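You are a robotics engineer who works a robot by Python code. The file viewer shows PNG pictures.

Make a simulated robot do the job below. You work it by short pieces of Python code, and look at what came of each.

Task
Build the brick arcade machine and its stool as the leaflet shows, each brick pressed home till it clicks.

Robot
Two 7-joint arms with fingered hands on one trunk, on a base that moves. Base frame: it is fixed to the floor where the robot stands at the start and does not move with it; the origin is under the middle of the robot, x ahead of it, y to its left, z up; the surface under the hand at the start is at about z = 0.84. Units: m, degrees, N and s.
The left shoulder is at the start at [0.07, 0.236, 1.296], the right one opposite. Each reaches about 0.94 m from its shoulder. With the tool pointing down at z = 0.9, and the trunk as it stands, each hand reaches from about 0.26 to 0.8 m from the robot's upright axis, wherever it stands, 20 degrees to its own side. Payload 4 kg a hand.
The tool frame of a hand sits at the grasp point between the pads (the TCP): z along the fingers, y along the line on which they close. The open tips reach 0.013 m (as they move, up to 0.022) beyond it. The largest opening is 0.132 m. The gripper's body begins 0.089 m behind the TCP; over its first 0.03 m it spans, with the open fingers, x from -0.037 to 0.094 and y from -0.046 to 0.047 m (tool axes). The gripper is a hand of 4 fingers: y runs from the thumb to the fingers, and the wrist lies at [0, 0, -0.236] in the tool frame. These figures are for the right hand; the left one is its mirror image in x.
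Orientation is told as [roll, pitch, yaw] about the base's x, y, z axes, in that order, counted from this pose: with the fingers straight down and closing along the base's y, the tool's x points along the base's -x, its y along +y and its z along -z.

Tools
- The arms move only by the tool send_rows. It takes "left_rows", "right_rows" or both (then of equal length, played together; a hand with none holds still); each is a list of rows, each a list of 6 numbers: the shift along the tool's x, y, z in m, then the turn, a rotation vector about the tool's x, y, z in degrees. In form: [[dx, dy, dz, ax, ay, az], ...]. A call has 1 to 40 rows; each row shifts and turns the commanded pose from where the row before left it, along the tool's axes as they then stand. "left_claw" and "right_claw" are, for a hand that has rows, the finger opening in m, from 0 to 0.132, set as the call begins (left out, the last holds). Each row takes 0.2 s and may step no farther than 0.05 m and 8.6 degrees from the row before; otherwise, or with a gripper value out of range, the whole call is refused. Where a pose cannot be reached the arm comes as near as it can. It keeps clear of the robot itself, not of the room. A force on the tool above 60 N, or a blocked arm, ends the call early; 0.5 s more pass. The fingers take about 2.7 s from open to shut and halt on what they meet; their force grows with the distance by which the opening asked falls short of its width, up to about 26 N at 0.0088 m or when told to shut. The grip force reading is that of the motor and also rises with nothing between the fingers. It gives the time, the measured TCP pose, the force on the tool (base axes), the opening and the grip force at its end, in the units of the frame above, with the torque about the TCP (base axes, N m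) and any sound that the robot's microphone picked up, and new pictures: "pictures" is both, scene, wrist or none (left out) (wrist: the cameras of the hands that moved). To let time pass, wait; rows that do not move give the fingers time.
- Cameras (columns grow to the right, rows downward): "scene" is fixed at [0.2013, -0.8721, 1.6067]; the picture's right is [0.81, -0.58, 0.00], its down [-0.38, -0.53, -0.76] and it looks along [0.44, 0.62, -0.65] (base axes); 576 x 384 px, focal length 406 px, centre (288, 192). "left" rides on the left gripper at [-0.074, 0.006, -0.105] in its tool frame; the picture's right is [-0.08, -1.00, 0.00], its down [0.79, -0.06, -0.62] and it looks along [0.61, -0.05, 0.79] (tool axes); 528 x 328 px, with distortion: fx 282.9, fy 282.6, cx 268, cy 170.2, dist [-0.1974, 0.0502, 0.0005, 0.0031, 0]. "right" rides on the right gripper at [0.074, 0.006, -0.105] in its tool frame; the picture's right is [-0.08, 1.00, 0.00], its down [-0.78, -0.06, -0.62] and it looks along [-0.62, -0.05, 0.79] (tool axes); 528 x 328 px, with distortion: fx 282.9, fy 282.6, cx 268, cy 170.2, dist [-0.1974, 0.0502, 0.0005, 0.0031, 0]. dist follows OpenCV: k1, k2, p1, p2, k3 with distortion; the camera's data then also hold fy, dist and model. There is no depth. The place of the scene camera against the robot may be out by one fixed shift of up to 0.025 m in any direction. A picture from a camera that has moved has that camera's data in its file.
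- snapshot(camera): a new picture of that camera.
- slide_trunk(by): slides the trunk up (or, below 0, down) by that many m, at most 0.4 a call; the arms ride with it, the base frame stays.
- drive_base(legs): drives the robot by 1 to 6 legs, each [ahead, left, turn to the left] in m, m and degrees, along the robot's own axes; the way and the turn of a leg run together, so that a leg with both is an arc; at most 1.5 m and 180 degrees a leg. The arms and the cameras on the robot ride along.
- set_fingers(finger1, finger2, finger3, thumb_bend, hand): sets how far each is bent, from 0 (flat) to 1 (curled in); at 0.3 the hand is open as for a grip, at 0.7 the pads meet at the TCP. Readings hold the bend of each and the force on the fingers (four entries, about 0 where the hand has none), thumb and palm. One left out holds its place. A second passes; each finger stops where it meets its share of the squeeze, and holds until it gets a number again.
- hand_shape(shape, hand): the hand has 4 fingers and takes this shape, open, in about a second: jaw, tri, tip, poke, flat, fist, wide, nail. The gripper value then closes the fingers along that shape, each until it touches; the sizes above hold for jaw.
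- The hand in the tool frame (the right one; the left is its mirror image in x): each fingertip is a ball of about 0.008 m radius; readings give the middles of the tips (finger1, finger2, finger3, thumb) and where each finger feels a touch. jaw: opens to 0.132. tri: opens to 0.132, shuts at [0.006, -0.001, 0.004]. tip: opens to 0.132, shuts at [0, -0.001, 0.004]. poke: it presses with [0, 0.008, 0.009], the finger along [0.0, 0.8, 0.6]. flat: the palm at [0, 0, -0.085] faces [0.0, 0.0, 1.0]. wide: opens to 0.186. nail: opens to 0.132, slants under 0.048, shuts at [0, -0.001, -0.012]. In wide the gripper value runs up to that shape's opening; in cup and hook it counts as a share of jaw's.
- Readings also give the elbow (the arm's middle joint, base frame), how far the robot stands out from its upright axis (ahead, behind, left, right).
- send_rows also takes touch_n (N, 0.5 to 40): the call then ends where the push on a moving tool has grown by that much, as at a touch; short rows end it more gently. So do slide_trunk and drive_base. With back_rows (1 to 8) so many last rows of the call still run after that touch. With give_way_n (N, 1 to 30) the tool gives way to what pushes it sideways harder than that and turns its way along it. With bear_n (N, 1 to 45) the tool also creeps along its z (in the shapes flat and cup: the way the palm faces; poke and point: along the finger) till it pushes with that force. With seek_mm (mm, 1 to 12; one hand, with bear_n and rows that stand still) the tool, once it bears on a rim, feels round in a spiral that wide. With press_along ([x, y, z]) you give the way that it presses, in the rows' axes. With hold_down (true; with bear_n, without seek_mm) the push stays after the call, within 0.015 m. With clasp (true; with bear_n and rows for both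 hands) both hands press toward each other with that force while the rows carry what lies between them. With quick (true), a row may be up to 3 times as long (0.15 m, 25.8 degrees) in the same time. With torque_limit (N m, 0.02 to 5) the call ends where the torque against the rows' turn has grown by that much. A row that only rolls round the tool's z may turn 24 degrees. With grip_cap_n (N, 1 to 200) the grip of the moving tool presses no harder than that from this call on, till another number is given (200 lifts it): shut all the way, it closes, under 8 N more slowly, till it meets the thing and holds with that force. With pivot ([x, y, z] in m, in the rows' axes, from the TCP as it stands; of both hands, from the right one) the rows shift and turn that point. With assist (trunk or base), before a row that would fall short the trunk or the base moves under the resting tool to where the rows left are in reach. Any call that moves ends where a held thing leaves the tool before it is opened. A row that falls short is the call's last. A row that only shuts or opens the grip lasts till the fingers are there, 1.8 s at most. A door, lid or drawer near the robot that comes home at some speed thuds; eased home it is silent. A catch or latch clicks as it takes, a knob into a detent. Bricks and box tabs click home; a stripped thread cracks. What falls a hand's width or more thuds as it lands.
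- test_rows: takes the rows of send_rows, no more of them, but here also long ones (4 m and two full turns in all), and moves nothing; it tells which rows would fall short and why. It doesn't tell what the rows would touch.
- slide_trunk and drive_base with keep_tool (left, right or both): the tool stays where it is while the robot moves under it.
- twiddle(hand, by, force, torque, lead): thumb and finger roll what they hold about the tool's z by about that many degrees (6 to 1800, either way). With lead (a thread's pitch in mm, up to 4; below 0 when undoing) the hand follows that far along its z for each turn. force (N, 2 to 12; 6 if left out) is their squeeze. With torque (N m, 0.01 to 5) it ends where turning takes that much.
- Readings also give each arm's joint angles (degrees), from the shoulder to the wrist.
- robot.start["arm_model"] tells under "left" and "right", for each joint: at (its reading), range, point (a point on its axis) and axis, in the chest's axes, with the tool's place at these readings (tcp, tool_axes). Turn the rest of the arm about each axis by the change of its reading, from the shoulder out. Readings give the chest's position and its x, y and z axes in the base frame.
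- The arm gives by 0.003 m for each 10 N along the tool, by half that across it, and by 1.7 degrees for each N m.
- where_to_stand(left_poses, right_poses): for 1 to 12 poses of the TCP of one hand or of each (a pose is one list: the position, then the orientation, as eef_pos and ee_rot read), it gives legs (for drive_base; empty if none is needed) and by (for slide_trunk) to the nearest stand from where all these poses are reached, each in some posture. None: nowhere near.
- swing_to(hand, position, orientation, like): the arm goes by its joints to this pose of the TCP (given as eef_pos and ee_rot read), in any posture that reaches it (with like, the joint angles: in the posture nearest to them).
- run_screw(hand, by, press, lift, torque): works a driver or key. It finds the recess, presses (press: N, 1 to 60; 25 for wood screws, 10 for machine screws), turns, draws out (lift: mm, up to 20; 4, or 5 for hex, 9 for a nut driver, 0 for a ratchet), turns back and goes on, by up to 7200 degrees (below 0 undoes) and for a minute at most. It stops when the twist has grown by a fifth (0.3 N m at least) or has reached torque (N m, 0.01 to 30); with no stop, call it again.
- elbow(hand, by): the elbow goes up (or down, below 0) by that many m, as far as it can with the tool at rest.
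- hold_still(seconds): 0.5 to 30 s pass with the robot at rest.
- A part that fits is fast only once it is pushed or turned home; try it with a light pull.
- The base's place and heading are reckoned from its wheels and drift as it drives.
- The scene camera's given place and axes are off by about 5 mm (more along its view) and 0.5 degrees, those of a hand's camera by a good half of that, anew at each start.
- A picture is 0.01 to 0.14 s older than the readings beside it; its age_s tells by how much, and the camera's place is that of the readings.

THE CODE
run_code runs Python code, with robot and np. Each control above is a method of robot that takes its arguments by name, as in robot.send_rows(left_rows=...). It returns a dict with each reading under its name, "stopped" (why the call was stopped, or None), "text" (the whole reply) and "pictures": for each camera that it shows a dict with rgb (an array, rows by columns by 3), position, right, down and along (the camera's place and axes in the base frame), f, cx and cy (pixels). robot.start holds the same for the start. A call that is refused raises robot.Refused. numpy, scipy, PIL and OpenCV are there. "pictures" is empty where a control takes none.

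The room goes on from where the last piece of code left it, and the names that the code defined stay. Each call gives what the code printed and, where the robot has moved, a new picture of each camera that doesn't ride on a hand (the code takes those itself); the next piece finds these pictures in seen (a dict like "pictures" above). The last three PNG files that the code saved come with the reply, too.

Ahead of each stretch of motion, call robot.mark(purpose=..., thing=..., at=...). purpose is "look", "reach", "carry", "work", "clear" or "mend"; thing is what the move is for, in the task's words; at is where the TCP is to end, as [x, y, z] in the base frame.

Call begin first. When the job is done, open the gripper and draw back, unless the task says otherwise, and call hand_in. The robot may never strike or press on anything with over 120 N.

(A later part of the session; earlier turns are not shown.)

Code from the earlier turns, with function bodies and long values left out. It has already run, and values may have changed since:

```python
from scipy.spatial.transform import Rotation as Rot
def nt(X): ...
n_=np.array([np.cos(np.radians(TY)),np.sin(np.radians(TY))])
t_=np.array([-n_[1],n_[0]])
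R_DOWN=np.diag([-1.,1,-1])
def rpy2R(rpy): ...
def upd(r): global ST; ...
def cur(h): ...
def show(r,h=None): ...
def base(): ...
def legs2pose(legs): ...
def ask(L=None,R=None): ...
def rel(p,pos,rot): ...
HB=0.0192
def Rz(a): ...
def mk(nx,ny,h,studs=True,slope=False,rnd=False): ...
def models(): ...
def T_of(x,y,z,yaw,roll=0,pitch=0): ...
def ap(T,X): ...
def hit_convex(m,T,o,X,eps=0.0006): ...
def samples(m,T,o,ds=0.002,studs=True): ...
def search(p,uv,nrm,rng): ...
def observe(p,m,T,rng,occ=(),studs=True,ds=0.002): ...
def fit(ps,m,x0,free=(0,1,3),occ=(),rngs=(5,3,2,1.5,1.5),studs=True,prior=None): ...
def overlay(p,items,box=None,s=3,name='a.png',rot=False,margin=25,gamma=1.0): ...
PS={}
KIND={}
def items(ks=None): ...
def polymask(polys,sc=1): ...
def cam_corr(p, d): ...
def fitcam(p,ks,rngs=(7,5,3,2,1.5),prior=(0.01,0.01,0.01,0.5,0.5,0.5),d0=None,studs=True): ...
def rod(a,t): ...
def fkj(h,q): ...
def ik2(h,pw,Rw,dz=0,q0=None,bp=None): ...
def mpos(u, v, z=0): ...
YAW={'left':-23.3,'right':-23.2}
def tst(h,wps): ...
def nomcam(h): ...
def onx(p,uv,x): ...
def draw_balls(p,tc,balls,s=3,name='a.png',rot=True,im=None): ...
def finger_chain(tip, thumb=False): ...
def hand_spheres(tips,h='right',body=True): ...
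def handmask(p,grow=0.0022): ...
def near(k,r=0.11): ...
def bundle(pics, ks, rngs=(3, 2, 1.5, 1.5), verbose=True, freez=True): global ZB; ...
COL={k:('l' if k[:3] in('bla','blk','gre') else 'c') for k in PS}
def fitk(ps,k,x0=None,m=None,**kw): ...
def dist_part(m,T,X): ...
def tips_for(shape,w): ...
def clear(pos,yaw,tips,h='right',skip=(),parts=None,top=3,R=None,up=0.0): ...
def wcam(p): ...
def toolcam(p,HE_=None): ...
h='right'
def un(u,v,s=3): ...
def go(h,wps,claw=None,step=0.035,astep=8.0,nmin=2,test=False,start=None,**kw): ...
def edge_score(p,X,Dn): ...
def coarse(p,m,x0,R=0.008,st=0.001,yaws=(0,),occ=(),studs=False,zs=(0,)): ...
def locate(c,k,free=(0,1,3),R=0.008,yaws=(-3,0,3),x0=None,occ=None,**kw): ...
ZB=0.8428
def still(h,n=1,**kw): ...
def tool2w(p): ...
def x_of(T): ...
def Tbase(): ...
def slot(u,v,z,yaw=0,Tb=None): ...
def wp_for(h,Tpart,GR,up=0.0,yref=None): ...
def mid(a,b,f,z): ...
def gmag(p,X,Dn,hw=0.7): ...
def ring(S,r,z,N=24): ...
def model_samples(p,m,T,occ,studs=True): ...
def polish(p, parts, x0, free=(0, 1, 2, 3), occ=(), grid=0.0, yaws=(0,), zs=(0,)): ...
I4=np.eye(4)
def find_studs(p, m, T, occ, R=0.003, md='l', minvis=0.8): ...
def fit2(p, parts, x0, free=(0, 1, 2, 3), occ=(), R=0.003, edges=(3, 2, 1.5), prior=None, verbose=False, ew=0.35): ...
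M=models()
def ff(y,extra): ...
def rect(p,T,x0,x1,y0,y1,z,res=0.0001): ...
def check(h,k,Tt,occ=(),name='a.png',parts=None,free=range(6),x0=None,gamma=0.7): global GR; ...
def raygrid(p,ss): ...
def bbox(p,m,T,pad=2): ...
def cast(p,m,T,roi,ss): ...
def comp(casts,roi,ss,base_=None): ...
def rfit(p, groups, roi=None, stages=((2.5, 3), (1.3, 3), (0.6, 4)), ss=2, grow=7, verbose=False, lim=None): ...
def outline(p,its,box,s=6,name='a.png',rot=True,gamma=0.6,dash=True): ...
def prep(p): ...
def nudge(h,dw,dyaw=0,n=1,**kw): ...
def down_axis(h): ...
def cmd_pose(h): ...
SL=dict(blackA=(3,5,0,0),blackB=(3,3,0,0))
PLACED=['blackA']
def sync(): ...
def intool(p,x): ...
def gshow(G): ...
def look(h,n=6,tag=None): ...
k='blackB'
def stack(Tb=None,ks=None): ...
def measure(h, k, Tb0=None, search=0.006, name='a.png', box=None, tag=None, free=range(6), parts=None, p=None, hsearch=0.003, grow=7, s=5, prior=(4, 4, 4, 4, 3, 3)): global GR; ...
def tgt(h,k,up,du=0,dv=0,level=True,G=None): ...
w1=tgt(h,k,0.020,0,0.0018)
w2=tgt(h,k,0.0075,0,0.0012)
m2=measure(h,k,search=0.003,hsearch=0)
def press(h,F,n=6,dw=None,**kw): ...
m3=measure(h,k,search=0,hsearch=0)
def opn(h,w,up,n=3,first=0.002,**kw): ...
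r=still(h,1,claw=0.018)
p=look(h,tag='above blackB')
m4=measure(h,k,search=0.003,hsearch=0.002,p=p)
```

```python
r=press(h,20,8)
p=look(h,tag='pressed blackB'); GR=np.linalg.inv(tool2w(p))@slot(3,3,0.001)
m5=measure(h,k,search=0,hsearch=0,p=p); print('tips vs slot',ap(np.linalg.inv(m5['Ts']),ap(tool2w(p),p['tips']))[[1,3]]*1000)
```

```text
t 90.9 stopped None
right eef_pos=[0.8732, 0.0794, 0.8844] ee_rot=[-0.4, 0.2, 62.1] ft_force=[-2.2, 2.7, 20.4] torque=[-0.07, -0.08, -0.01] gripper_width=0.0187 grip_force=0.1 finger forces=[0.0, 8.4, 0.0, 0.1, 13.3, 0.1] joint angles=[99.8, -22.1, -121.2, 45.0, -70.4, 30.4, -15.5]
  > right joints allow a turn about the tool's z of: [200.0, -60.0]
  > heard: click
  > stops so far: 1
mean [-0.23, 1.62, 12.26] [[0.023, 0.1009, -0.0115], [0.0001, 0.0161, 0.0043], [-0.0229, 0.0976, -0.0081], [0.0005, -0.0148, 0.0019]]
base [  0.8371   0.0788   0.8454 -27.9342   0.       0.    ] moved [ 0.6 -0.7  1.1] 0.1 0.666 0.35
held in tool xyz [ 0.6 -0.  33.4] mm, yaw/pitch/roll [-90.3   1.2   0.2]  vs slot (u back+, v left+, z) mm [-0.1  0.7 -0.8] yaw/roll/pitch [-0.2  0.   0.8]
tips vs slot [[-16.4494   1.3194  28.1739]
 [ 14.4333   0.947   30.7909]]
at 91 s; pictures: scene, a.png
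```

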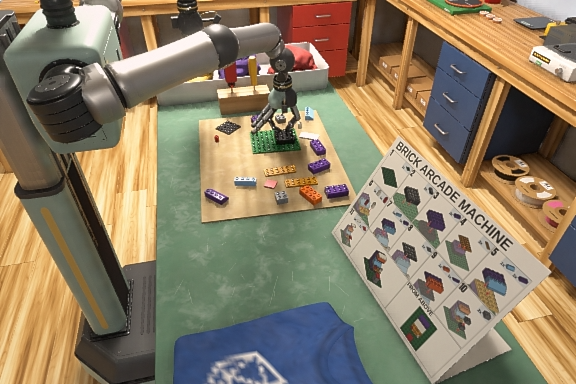

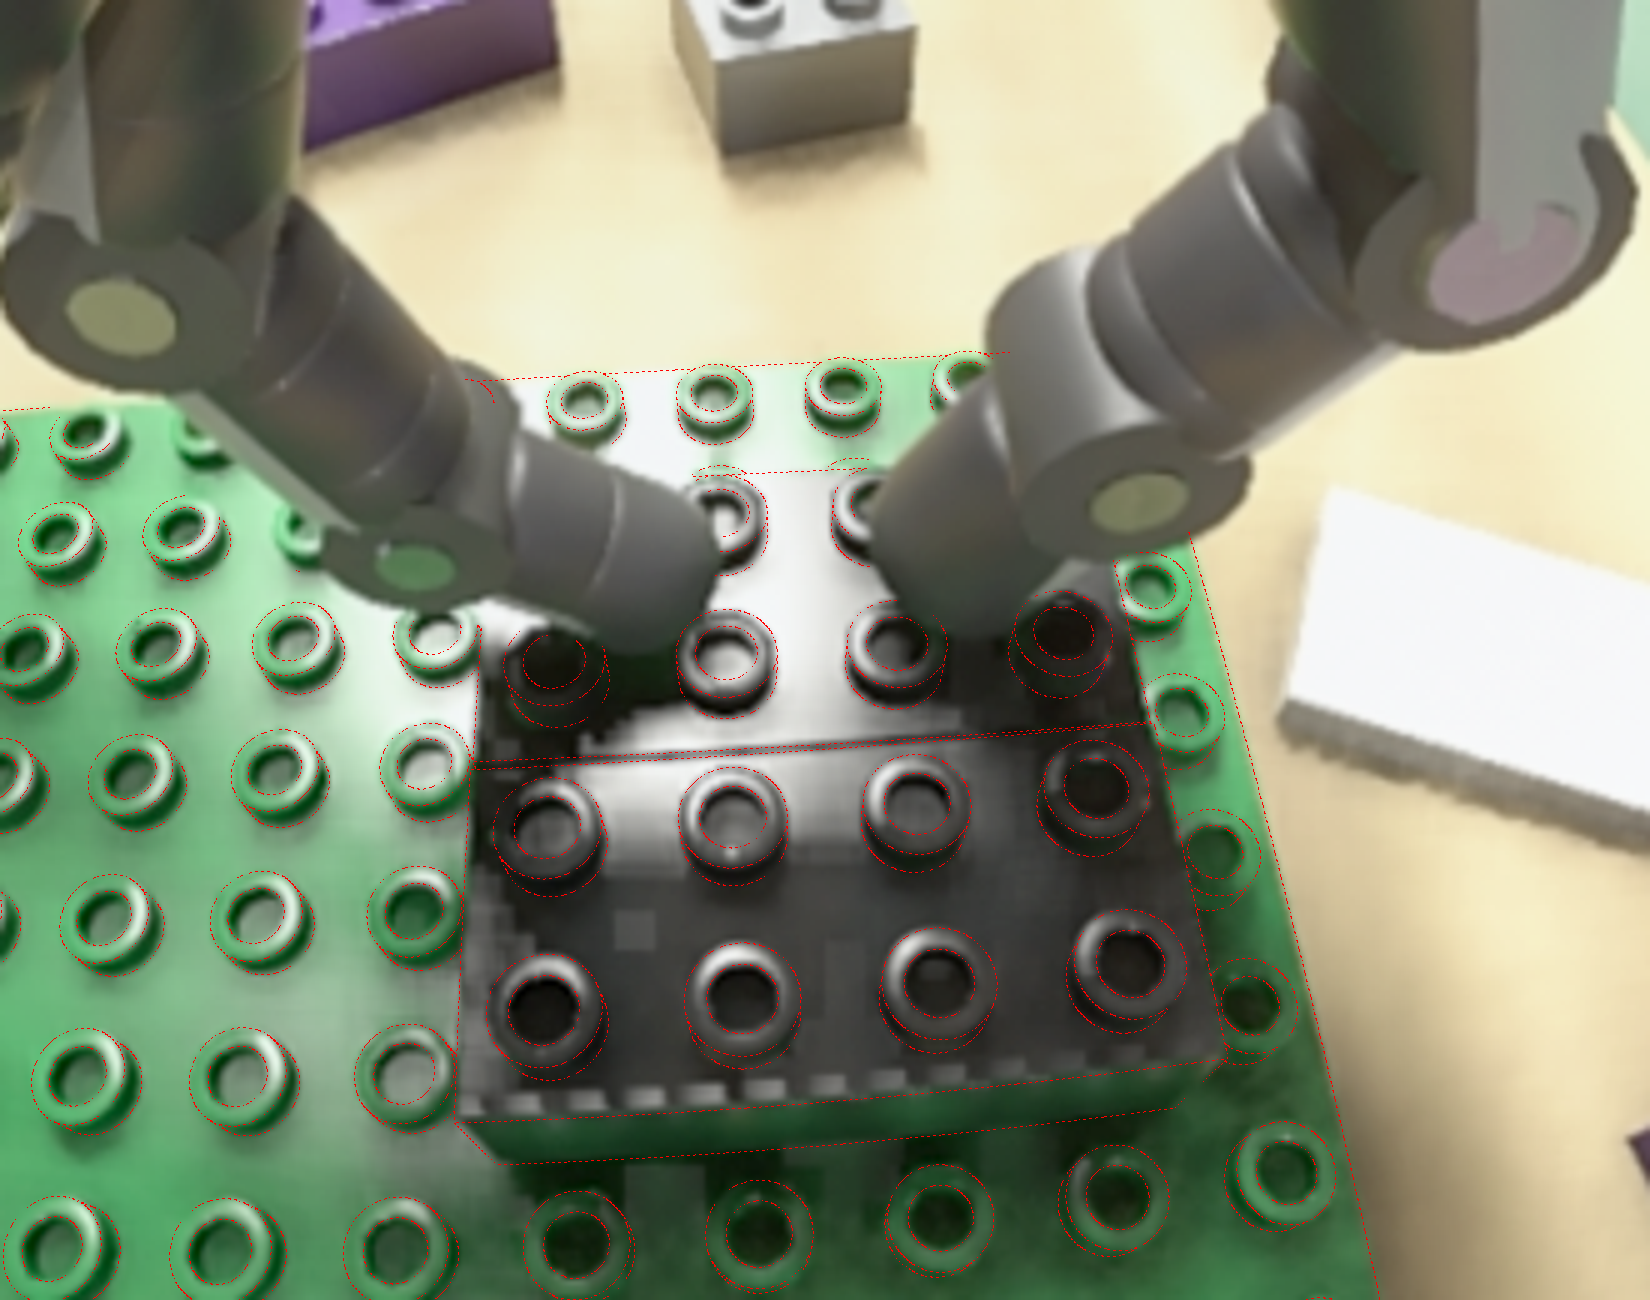

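```python
PLACED.append('blackB'); HELD=set(); PS['base']=m5['xb']; sync()
dw=np.r_[-0.027*n_-0.022*t_,0]; R=cur(h)[1]
robot.mark(purpose='mend',thing='baseplate back to its place',at=list(cur(h)[0]+dw))
wts=np.array([0,0,0.12,0.22,0.26,0.25,0.15,0]); rows=[[float(v) for v in R.T@dw*u]+[0,0,0] for u in wts]
r=upd(robot.send_rows(right_rows=rows,bear_n=5,press_along=down_axis(h))); show(r,h); print(r['right_fingertips'])
x0=PS['base'].copy(); x0[:3]+=dw
m6=measure(h,None,Tb0=x0,search=0.005); PS['base']=m6['xb']; sync(); print(nt(PS['base'][:3]))
```

```text
t 93.0 stopped None
right eef_pos=[0.8395, 0.0666, 0.887] ee_rot=[0.0, 0.2, 62.2] ft_force=[2.0, 0.2, 6.7] torque=[0.01, 0.1, -0.05] gripper_width=0.0192 grip_force=0.0 finger forces=[0.0, 8.6, 0.0, 0.0, 2.7, 0.0] joint angles=[101.7, -12.9, -114.3, 62.2, -71.2, 22.2, -9.2]
  > right joints allow a turn about the tool's z of: [190.0, -140.0]
  > stops so far: 1
[[0.023, 0.1009, -0.0115], [0.0001, 0.0161, 0.0043], [-0.0234, 0.1032, -0.0117], [-0.0004, -0.0193, 0.0044]]
base [  0.8066   0.0641   0.8448 -27.5149   0.       0.    ] moved [-30.5 -14.7  -0.6] 0.42 0.658 0.03
[[0.724 0.362 0.845]]
at 93 s; pictures: scene, a.png
```

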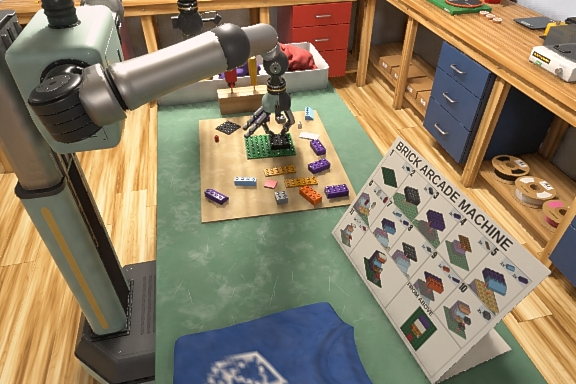

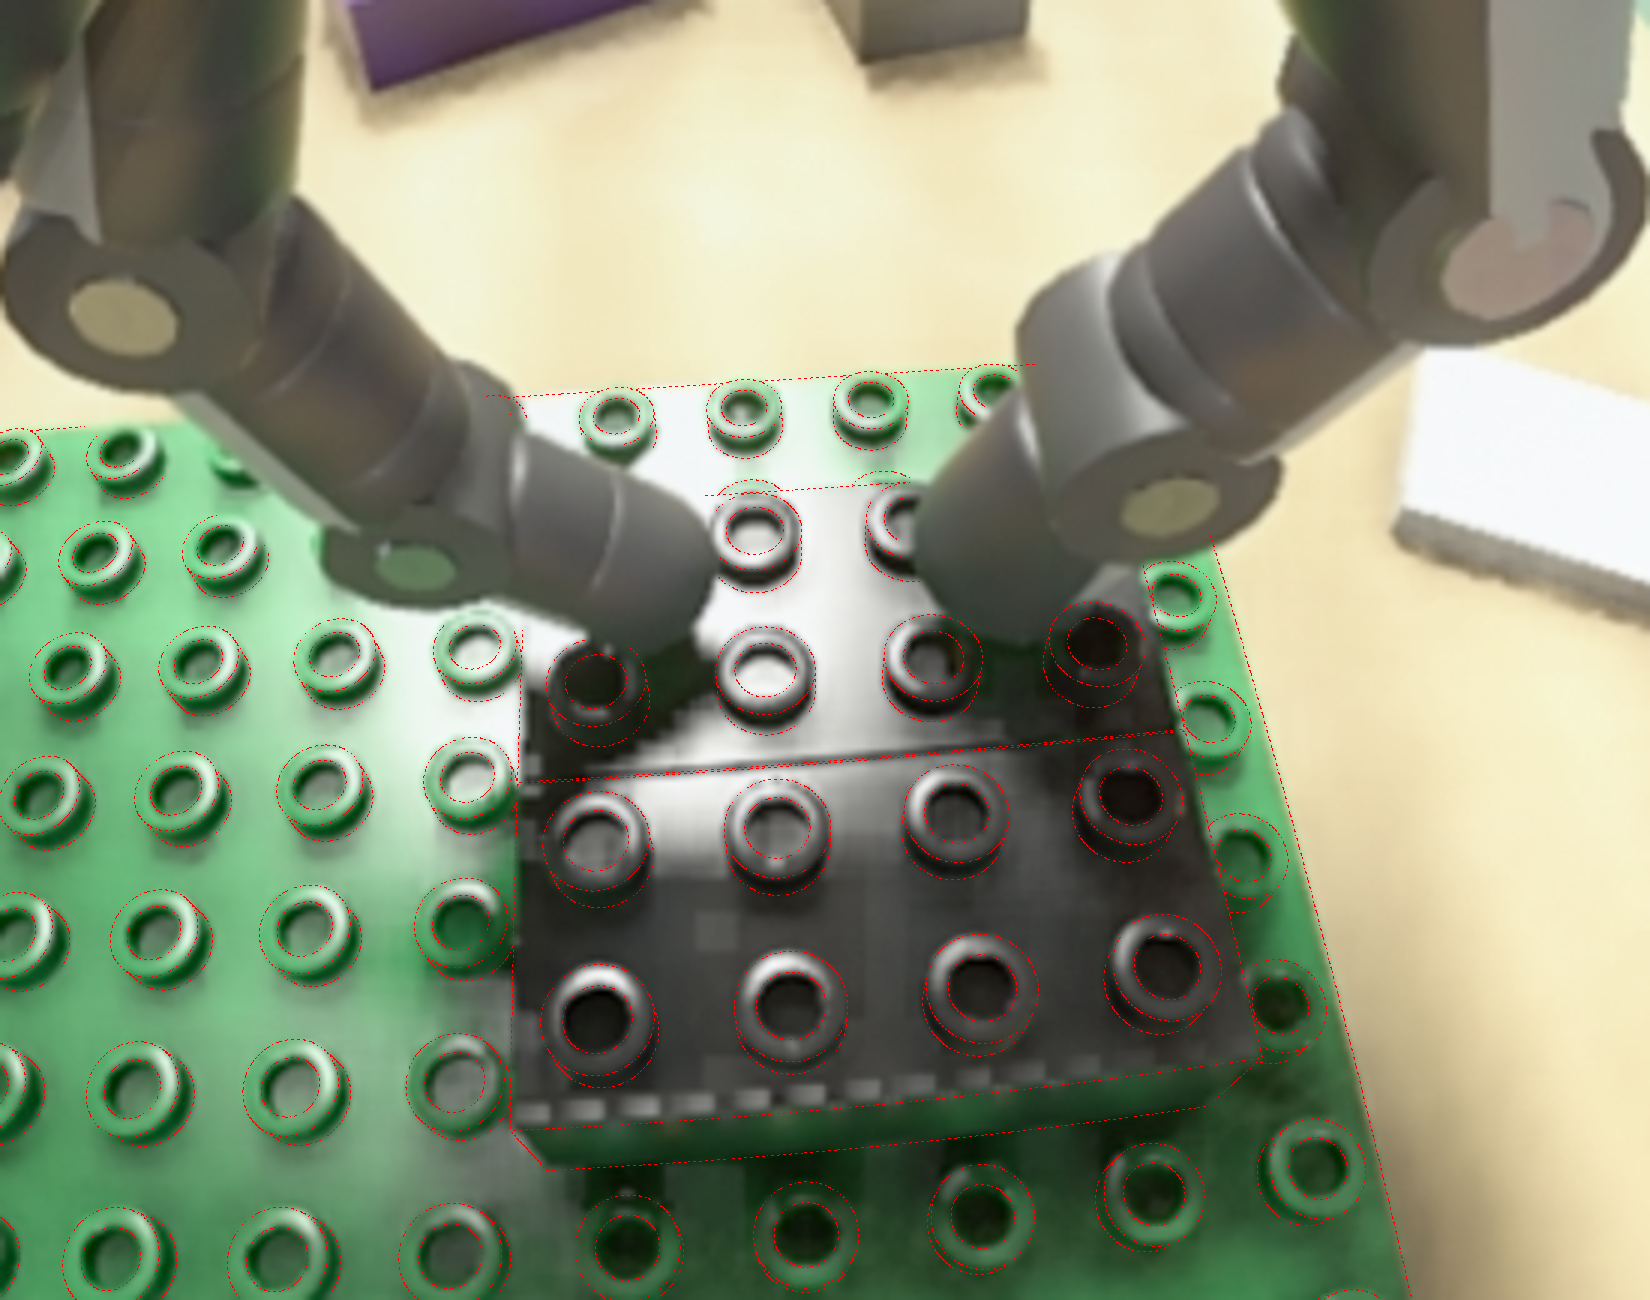

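```python
SL.update(pur2=(2,4,HB,90),pur3=(4,4,HB,90))
def tips_for(shape,w,closed=False):
    a=w/2+0.008
    if shape=='jaw': return np.array([[0.023,a-.0005,0.005],[0,a-.0005,0.005],[-0.023,a-.0005,0.005],[0,-a-.001,0.0035]])
    o=(0.079,0.0045) if closed else (0.103,-0.0125)
    return np.array([[0.023,*o],[0,a-.0005,0.005],[-0.023,*o],[0,-a-.001,0.0035]])
PS['pur2'][:2]+=[-0.004,-0.001]; PS['pur3'][:2]+=[-0.002,-0.002]
for k in ['pur2','pur3','pur1']:
    P=PS[k]
    for y in (90,-90): print(k,'pick yaw',round(P[3]+y),clear(np.r_[P[:2],ZB+0.019],P[3]+y,tips_for('tip',0.077),skip=[k]),clear(np.r_[P[:2],ZB+0.019],P[3]+y,tips_for('tip',0.056,True),skip=[k],top=1))
T2=slot(*SL['pur2'])[:3,3]; T3=slot(*SL['pur3'])[:3,3]; P2=PS['pur2']; P3=PS['pur3']
tst('right',[[*cur(h)[0][:2],0.92,62],[*P2[:2],0.92,85],[*P2[:2],0.86,85],[*P2[:2],0.92,85],[*T2[:2],0.93,152],[*T2[:2],0.88,152],[*T2[:2],0.93,152],[*P3[:2],0.915,164],[*P3[:2],0.86,164],[*P3[:2],0.92,164],[*T3[:2],0.93,152]])
```

```text
pur2 pick yaw 85 [(np.float64(13.0), 'yel2', 0, 2), (np.float64(15.8), 'yel1', 2, 2), (np.float64(38.9), 'orange', 0, 2)] [(np.float64(-3.8), 'yel2', 0, 2)]
pur2 pick yaw -95 [(np.float64(19.5), 'yel2', 3, 2), (np.float64(22.3), 'yel1', 3, 2), (np.float64(37.8), 'pur3', 0, 1)] [(np.float64(23.0), 'pur3', 0, 2)]
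pur3 pick yaw 164 [(np.float64(0.1), 'pur2', 2, 2), (np.float64(9.1), 'whitet', 3, 2), (np.float64(51.1), 'yel2', 2, 2)] [(np.float64(-10.3), 'pur2', 2, 2)]
pur3 pick yaw -16 [(np.float64(9.9), 'whitet', 1, 2), (np.float64(15.0), 'pur2', 3, 1), (np.float64(31.5), 'base', 0, 2)] [(np.float64(0.1), 'whitet', 2, 2)]
pur1 pick yaw 67 [(np.float64(-1.1), 'orange', 1, 2), (np.float64(32.2), 'yel2', 2, 2), (np.float64(38.3), 'grey1', 2, 2)] [(np.float64(-12.7), 'orange', 0, 2)]
pur1 pick yaw -113 [(np.float64(-0.1), 'orange', 3, 2), (np.float64(43.3), 'yel2', 3, 2), (np.float64(82.6), 'grey1', 3, 1)] [(np.float64(6.8), 'orange', 3, 2)]
['right hand would fall short: row 9 (row 9: joint 2, 3 at its end (1 is at the shoulder); short by 0.019 m and 0.0 degrees; another posture of the arm reaches the last pose; with assist the robot looks for a place from which the rows are in reach)']
at 93 s; pictures: scene
```

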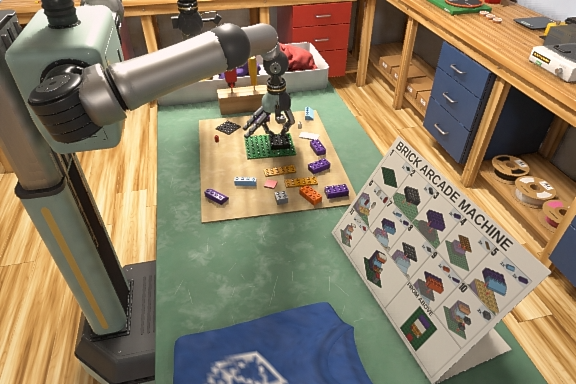

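```python
del SL['pur3']; SL.update(pur2=(2,4,HB,90),pur1=(4,4,HB,90))
def unwrap(y,ref): return y+360*np.round((ref-y)/360)
def hover(h,k,yaw,claw,zc=None,zh=0.06,what=None,lift=0.02,off=(0,0),search=0.01,box=(0,0,528,328),**kw):
    P=PS[k]; a=np.r_[cur(h)[0],YAW[h],0,0]; w=np.array([P[0]+off[0],P[1]+off[1],ZB+zh,yaw,0,0]); zc=max(a[2]+lift+0.005,w[2]+0.01) if zc is None else zc
    robot.mark(purpose='reach',thing=what or k,at=[float(P[0]),float(P[1]),ZB+0.019])
    r=go(h,[mid(a,w,0.02,a[2]+lift),mid(a,w,0.3,zc),mid(a,w,0.75,zc),w],claw=claw,**kw); show(r,h)
    return see(h,k,search,box)
def see(h,k,search=0.01,box=(0,0,528,328),name='a.png'):
    p=look(h,tag='see '+k); c=wcam(p); m=M[KIND[k]]; occ=near(k)
    x=polish(c,[(m,I4,COL[k])],PS[k],free=(0,1,3),occ=occ,grid=search,yaws=(0,) if m['rnd'] else (-3,0,3))[0]
    X,info=rfit(c,[dict(x=x,free=(0,1,2) if m['rnd'] else (0,1,2,3),parts=[(m,I4)],prior=[10,10,0.7,6,3,3])],stages=((1.5,3),(0.7,3)),grow=4); x2=X[0]
    print(k,'edge',x[:4],'render',x2[:4],'moved',np.round((x2-PS[k])[:3]*1000,1),info['rel'],info['last']); print('   ',gshow(intool(p,x2)))
    PS[k]=x2; outline(c,items([j for j in PS if j not in HELD]),box,3 if box[2]-box[0]>400 else 5,name,gamma=0.8); return p
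k='pur2'; p=hover(h,k,PS[k][3]+90,0.078,what='purple 2x4 brick')
```

```text
t 95.3 stopped None
right eef_pos=[0.8589, -0.1273, 0.9019] ee_rot=[-0.1, 0.3, 85.0] ft_force=[0.2, 0.1, -0.8] torque=[-0.04, -0.01, -0.01] gripper_width=0.077 grip_force=0.0 finger forces=[0.0, 0.0, 0.0, 0.1, 0.1, 0.0] joint angles=[105.7, 2.5, -125.9, 61.2, -65.7, 29.9, -48.1]
  > right joints allow a turn about the tool's z of: [230.0, -140.0]
  > stops so far: 1
pur2 edge [ 0.8624 -0.126   0.8428 -5.1648] render [ 0.8622 -0.1266  0.8441 -5.2282] moved [ 0.4 -1.4  1.3] 0.384 0.07
    in tool xyz [-1.3 -3.1 57.8] mm, yaw/pitch/roll [-90.2   0.1   0.3]
at 95 s; pictures: scene, a.png
```

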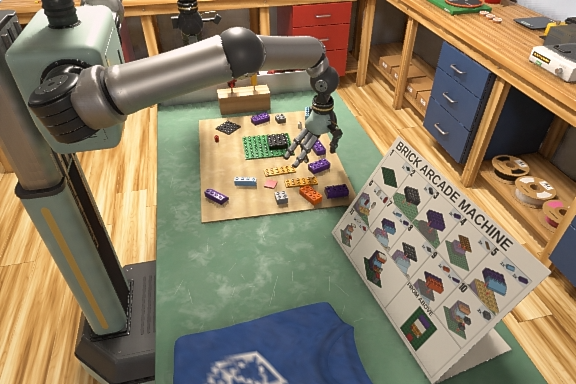

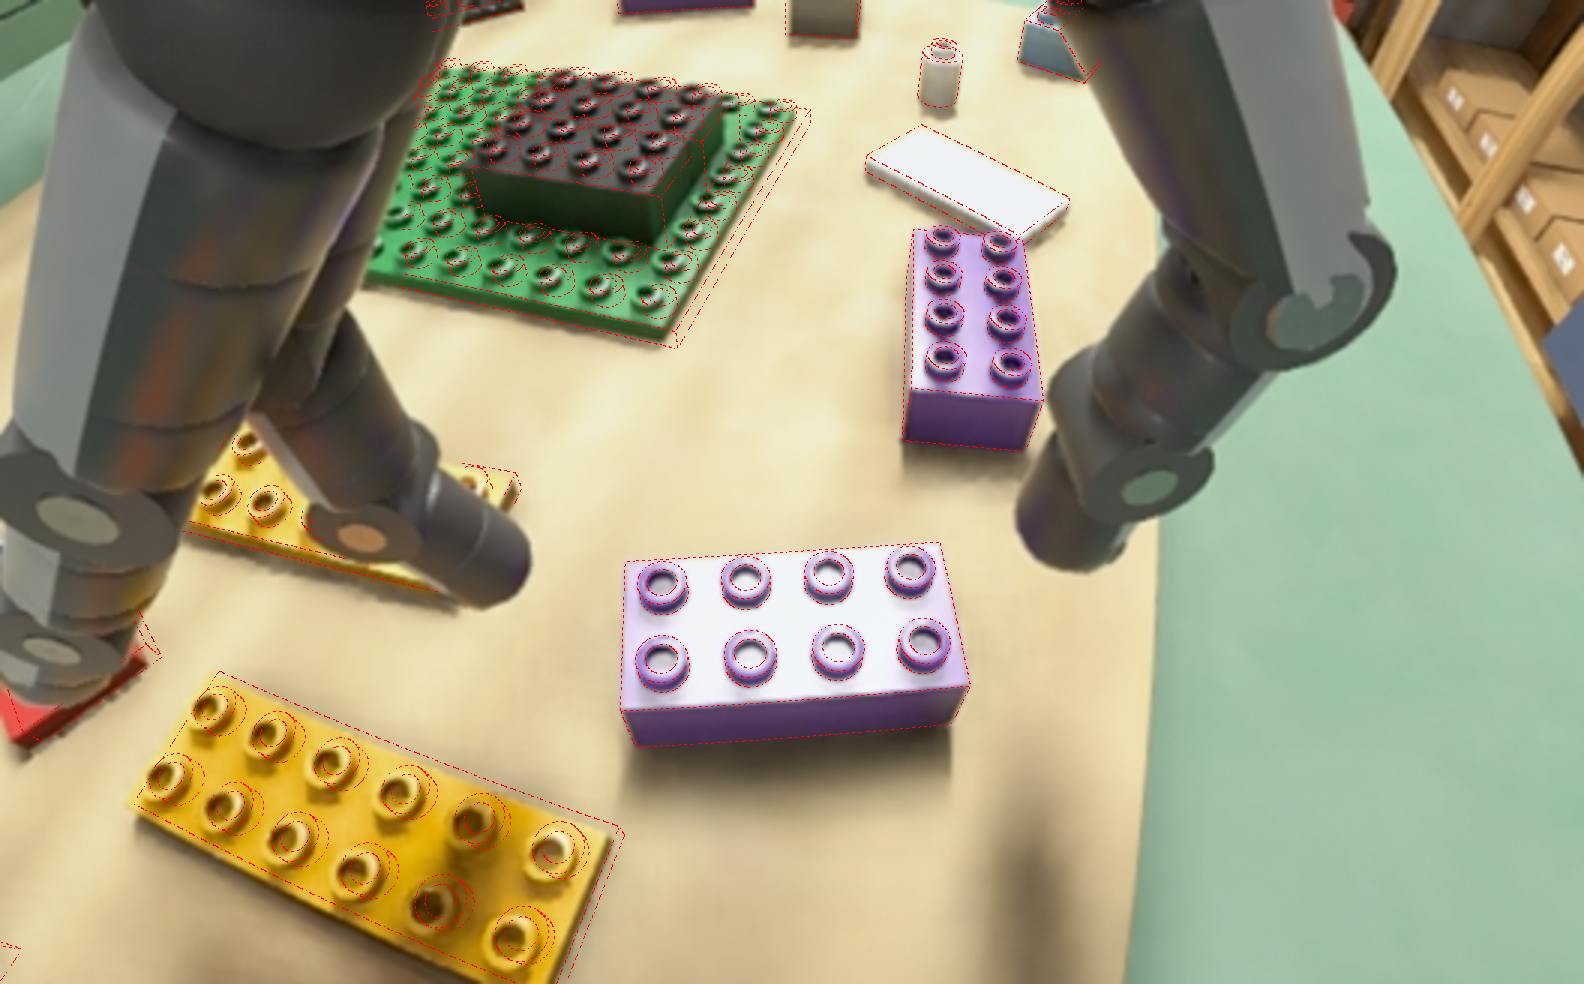

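```python
def descend(h,k,yaw,dz=0.019,claw=None,off=(0,0),tn=3):
    P=PS[k]; y=unwrap(yaw,YAW[h]); q=P[:2]+(rpy2R([0,0,y])@[off[0],off[1],0])[:2]; z0=cur(h)[0][2]
    r=go(h,[[*q,z0-(z0-P[2]-dz)*0.45,y],[*q,P[2]+dz,y]],claw=claw,step=0.012,touch_n=tn); show(r,h)
    p=see(h,k,0.004,(90,40,440,260),'b.png'); return r,p,intool(p,PS[k])
def grip(h,k,cap=7,**kw):
    global GR,HELD
    r=still(h,1,claw=0.0,grip_cap_n=cap,**kw); show(r,h); print(r[h+'_fingertips']); HELD={k}
    p=look(h,tag='gripped '+k); c=wcam(p); m=M[KIND[k]]
    x=polish(c,[(m,I4,COL[k])],PS[k],free=(0,1,3),grid=0.003)[0]
    X,info=rfit(c,[dict(x=x,free=(0,1,2) if m['rnd'] else (0,1,2,3),parts=[(m,I4)],prior=[10,10,1.0,6,3,3])],stages=((1.5,2),(0.7,3)),grow=4); GR=intool(p,X[0]); print('gripped',gshow(GR),info['rel'])
    outline(c,[(m,T_of(*X[0]))],(90,40,440,260),4,'b.png',gamma=0.8); return r
def carry(h,k,yaw,up,zc,du=0,dv=0,what=None,f0=0.15,f1=0.8,**kw):
    Ts=slot(*SL[k]).copy(); Ts[:3,3]+=Rz(PS['base'][3])@[du,dv,0]; m=M[KIND[k]]; py=x_of(np.block([[rpy2R([0,0,yaw]),np.zeros((3,1))],[np.zeros((1,3)),1]])@GR)[3]
    per=360 if m['slope'] else (90 if m['nx']==m['ny'] else 180); dy=(py-x_of(Ts)[3]+180)%360-180
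    Ts=Ts@T_of(0,0,0,dy if m['rnd'] else per*np.round(dy/per)); w=np.array(wp_for(h,Ts,GR,up,yaw)); w[4:]=0; a=np.r_[cur(h)[0],YAW[h],0,0]; print('to',w); assert abs(w[3]-yaw)<15
    robot.mark(purpose='carry',thing=what or k,at=[float(w[0]),float(w[1]),float(w[2]-up)])
    r=go(h,[mid(a,w,0.0,a[2]+0.025),mid(a,w,f0,zc),mid(a,w,f1,zc),mid(a,w,0.99,w[2]+min(0.015,(zc-w[2])*0.6)),w],step=0.03,**kw); show(r,h); print(r[h+'_fingertips']); return r
r,p,G=descend(h,k,PS[k][3]+90,off=(0,0.001))
assert not r['stopped'] and abs(G[0,3])<0.003 and abs(G[1,3]+0.001)<0.003
r=grip(h,k); assert r[h+'_gripper_width']>0.045
r=carry(h,k,-27.5,0.011,0.925,what='purple 2x4 brick')
m1=measure(h,k)
```

```text
t 97.4 stopped None
right eef_pos=[0.8611, -0.1229, 0.862] ee_rot=[0.0, 0.3, 84.9] ft_force=[0.0, 0.5, -0.2] torque=[-0.02, -0.01, 0.02] gripper_width=0.077 grip_force=0.1 finger forces=[0.0, 0.0, 0.0, 0.0, 0.0, 0.0] joint angles=[101.5, 1.4, -126.8, 58.8, -63.3, 27.7, -47.8]
  > right joints allow a turn about the tool's z of: [230.0, -140.0]
  > stops so far: 1
pur2 edge [ 0.862  -0.1249  0.8441 -5.4091] render [ 0.8619 -0.1254  0.8447 -5.4572] moved [-0.3  1.2  0.7] 0.477 0.03
    in tool xyz [ 2.3 -1.  17.3] mm, yaw/pitch/roll [-90.4   0.    0.3]
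t 98.9 stopped None
right eef_pos=[0.8605, -0.1235, 0.8633] ee_rot=[0.4, 0.3, 84.8] ft_force=[0.0, 0.1, 0.6] torque=[-0.03, 0.02, 0.01] gripper_width=0.0534 grip_force=3.5 finger forces=[0.0, 1.6, 0.1, 0.0, 1.9, 0.0] joint angles=[101.4, 1.0, -127.1, 58.0, -63.6, 28.6, -48.2]
  > right joints allow a turn about the tool's z of: [230.0, -140.0]
  > stops so far: 1
[[0.023, 0.1009, -0.0115], [0.0001, 0.0353, 0.0057], [-0.0234, 0.1032, -0.0117], [-0.0002, -0.036, 0.0043]]
gripped in tool xyz [ 2.8 -0.1 18.5] mm, yaw/pitch/roll [-90.2  -0.4   0.3] 0.468
to [  0.8517   0.0406   0.8999 -27.2662   0.       0.    ]
t 102.8 stopped None
right eef_pos=[0.8529, 0.0406, 0.9003] ee_rot=[0.3, 0.2, -27.2] ft_force=[0.3, 0.6, -0.8] torque=[0.02, -0.02, 0.01] gripper_width=0.052 grip_force=6.9 finger forces=[0.0, 6.5, 0.0, 0.0, 6.5, 0.1] joint angles=[102.7, -11.0, -115.6, 60.2, -70.8, 24.5, 76.5]
  > right joints allow a turn about the tool's z of: [100.0, -280.0]
  > stops so far: 1
[[0.0232, 0.0886, -0.0017], [-0.0002, 0.0344, 0.0055], [-0.023, 0.0782, 0.0036], [-0.0001, -0.0347, 0.0038]]
base [  0.8001   0.0692   0.8463 -26.8921   0.       0.    ] moved [-6.6  5.1  1.5] 0.62 0.652 0.03
held in tool xyz [ 2.6 -0.1 18.3] mm, yaw/pitch/roll [-90.6  -0.5  -1. ]  vs slot (u back+, v left+, z) mm [ 9.4 -1.6 10.1] yaw/roll/pitch [-0.9  0.2 -1.2]
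at 103 s; pictures: scene, b.png, a.png
```

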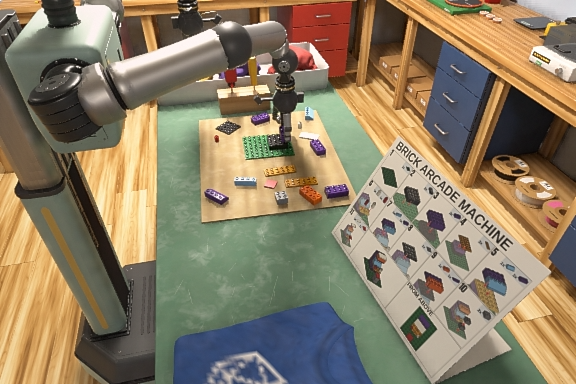

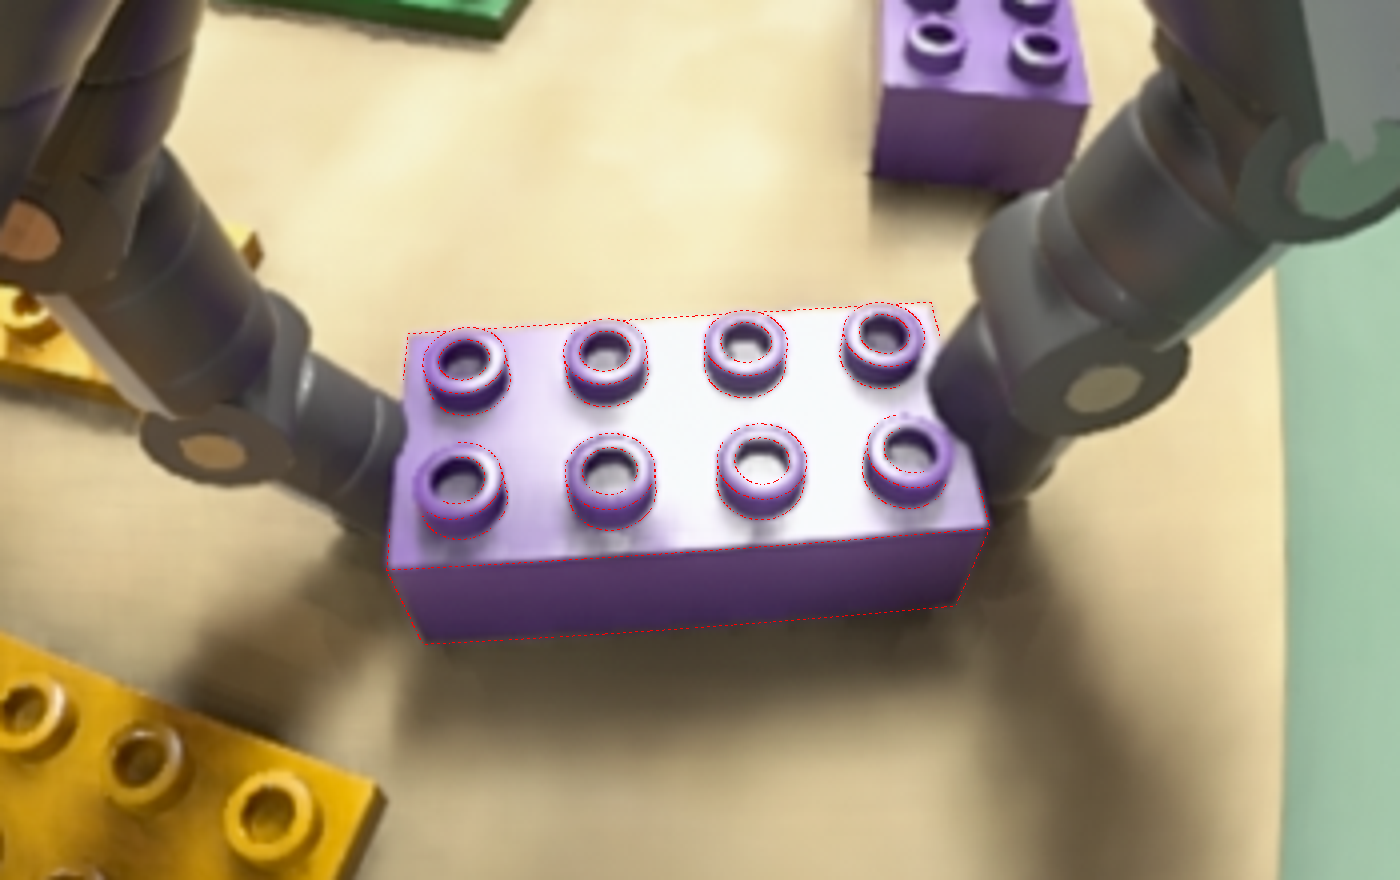

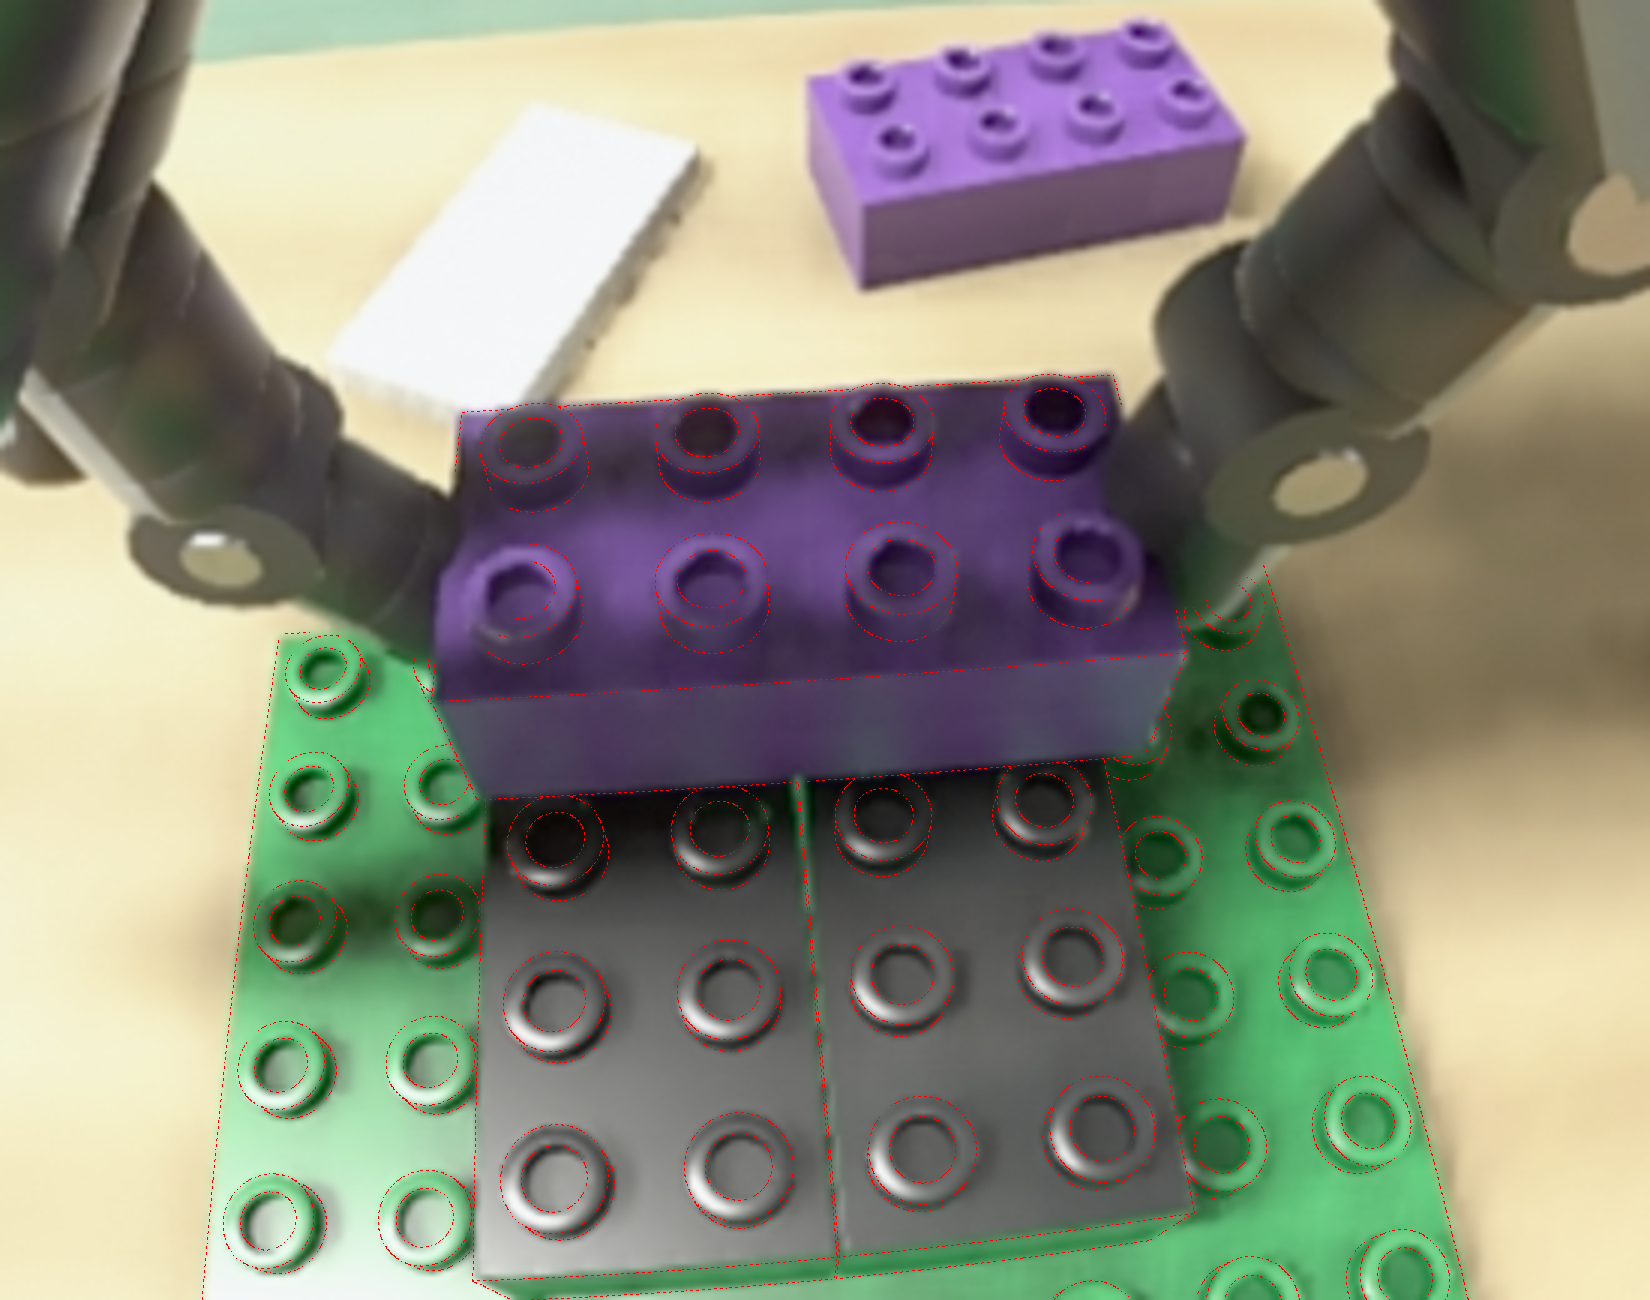

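```python
def flatG(G,tol=1.6):
    e=Rot.from_matrix(R_DOWN@G[:3,:3]).as_euler('ZYX',degrees=True); e[1:]=np.where(np.abs(e[1:])<tol,0,e[1:]); G=G.copy(); G[:3,:3]=R_DOWN@Rot.from_euler('ZYX',e,degrees=True).as_matrix(); return G
def accept(m,G=True):
    global GR
    PS['base']=m['xb']; sync()
    if G: GR=flatG(m['G'])
accept(m1)
w=tgt(h,k,0.007); w0=w.copy(); w0[2]+=0.002; print(w)
r=go(h,[w0,w],step=0.005,touch_n=3); show(r,h)
m2=measure(h,k,search=0.003,hsearch=0,free=(0,1,2,3),prior=(1,1,0.4,1,1,1))
```

```text
[  0.8453   0.0464   0.8972 -26.3158   0.       0.    ]
t 103.9 stopped None
right eef_pos=[0.8447, 0.0464, 0.8975] ee_rot=[0.2, -0.4, -26.6] ft_force=[0.6, -0.2, -0.3] torque=[-0.03, 0.0, 0.02] gripper_width=0.052 grip_force=7.2 finger forces=[0.0, 6.5, 0.0, 0.0, 6.4, 0.1] joint angles=[102.6, -10.1, -114.5, 63.5, -70.7, 22.4, 78.1]
  > right joints allow a turn about the tool's z of: [100.0, -280.0]
  > stops so far: 1
base [  0.8001   0.0693   0.846  -26.9228   0.       0.    ] moved [ 0.   0.1 -0.4] -0.03 0.624 0.03
held in tool xyz [ 2.2  0.  18.6] mm, yaw/pitch/roll [-90.2   0.   -0. ]  vs slot (u back+, v left+, z) mm [ 0.1 -0.1  7.4] yaw/roll/pitch [ 0.2 -0.2  0.4]
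at 104 s; pictures: scene, a.png
```

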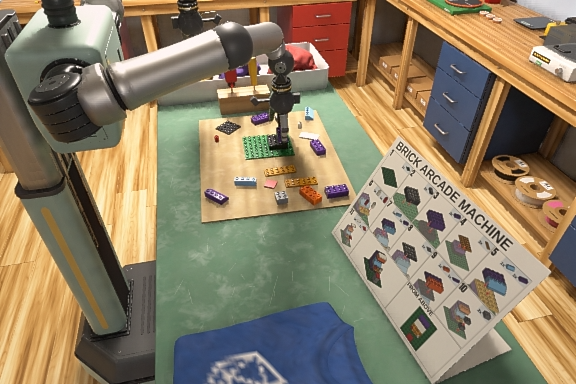

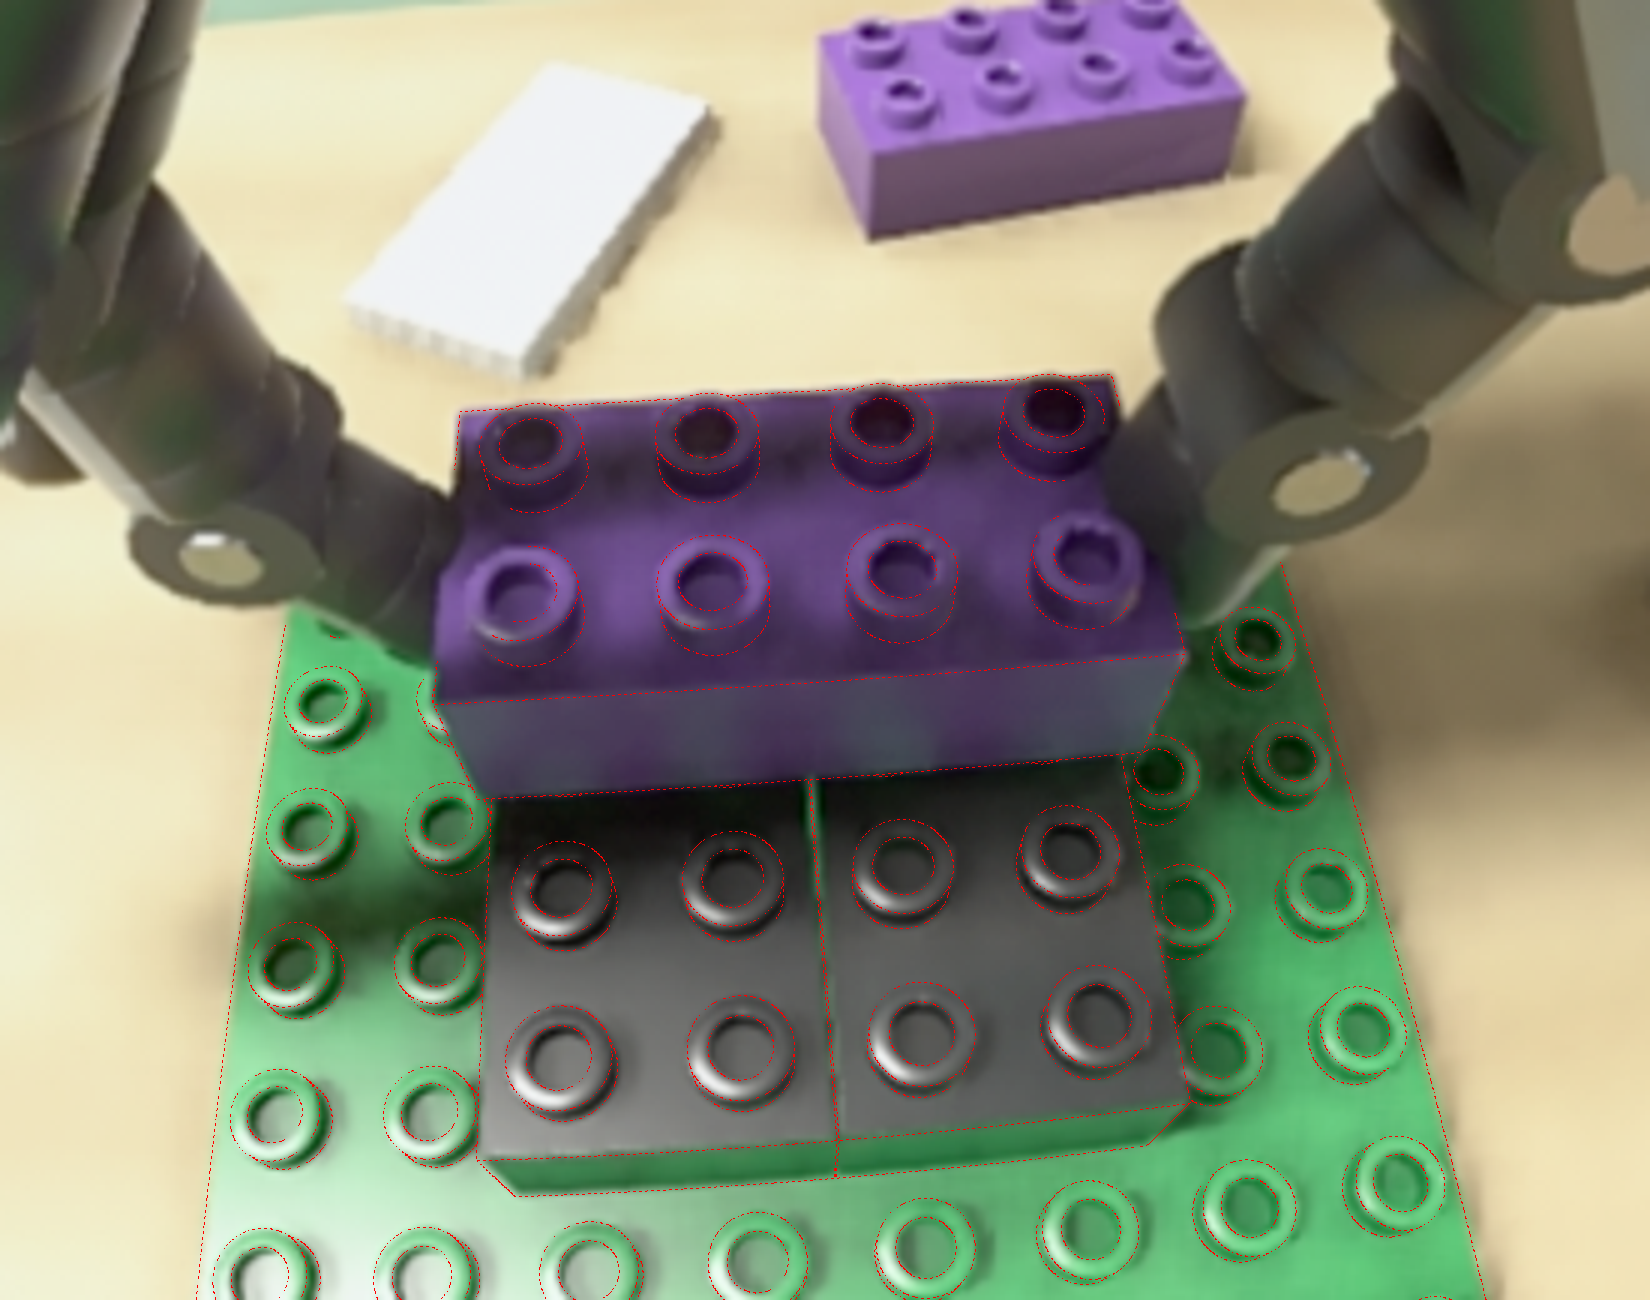

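```python
accept(m2)
robot.mark(purpose='work',thing='press the purple brick home',at=[*cur(h)[0][:2],float(cur(h)[0][2]-0.007)])
r=press(h,17,7,grip_cap_n=20)
m3=measure(h,k,search=0,hsearch=0)
```

```text
t 105.5 stopped None
right eef_pos=[0.8442, 0.0464, 0.8893] ee_rot=[0.2, -0.5, -26.7] ft_force=[-0.6, -1.8, 16.4] torque=[-0.01, 0.0, 0.01] gripper_width=0.051 grip_force=19.3 finger forces=[0.0, 20.2, 0.0, 0.0, 22.1, 0.0] joint angles=[101.7, -10.5, -114.9, 62.5, -70.4, 21.9, 77.9]
  > right joints allow a turn about the tool's z of: [100.0, -280.0]
  > stops so far: 1
mean [-0.99, -0.7, 12.67] [[0.0232, 0.0886, -0.0017], [-0.0002, 0.0344, 0.0055], [-0.023, 0.0782, 0.0036], [0.0, -0.0346, 0.0027]]
base [  0.7987   0.0695   0.8451 -26.8606   0.       0.    ] moved [-1.4  0.2 -0.9] 0.06 0.625 0.05
held in tool xyz [ 2.9 -0.1 16.5] mm, yaw/pitch/roll [-90.4  -0.5  -2.4]  vs slot (u back+, v left+, z) mm [ 0.3 -0.2  2.1] yaw/roll/pitch [-0.3  0.3 -1.9]
at 106 s; pictures: scene, a.png
```

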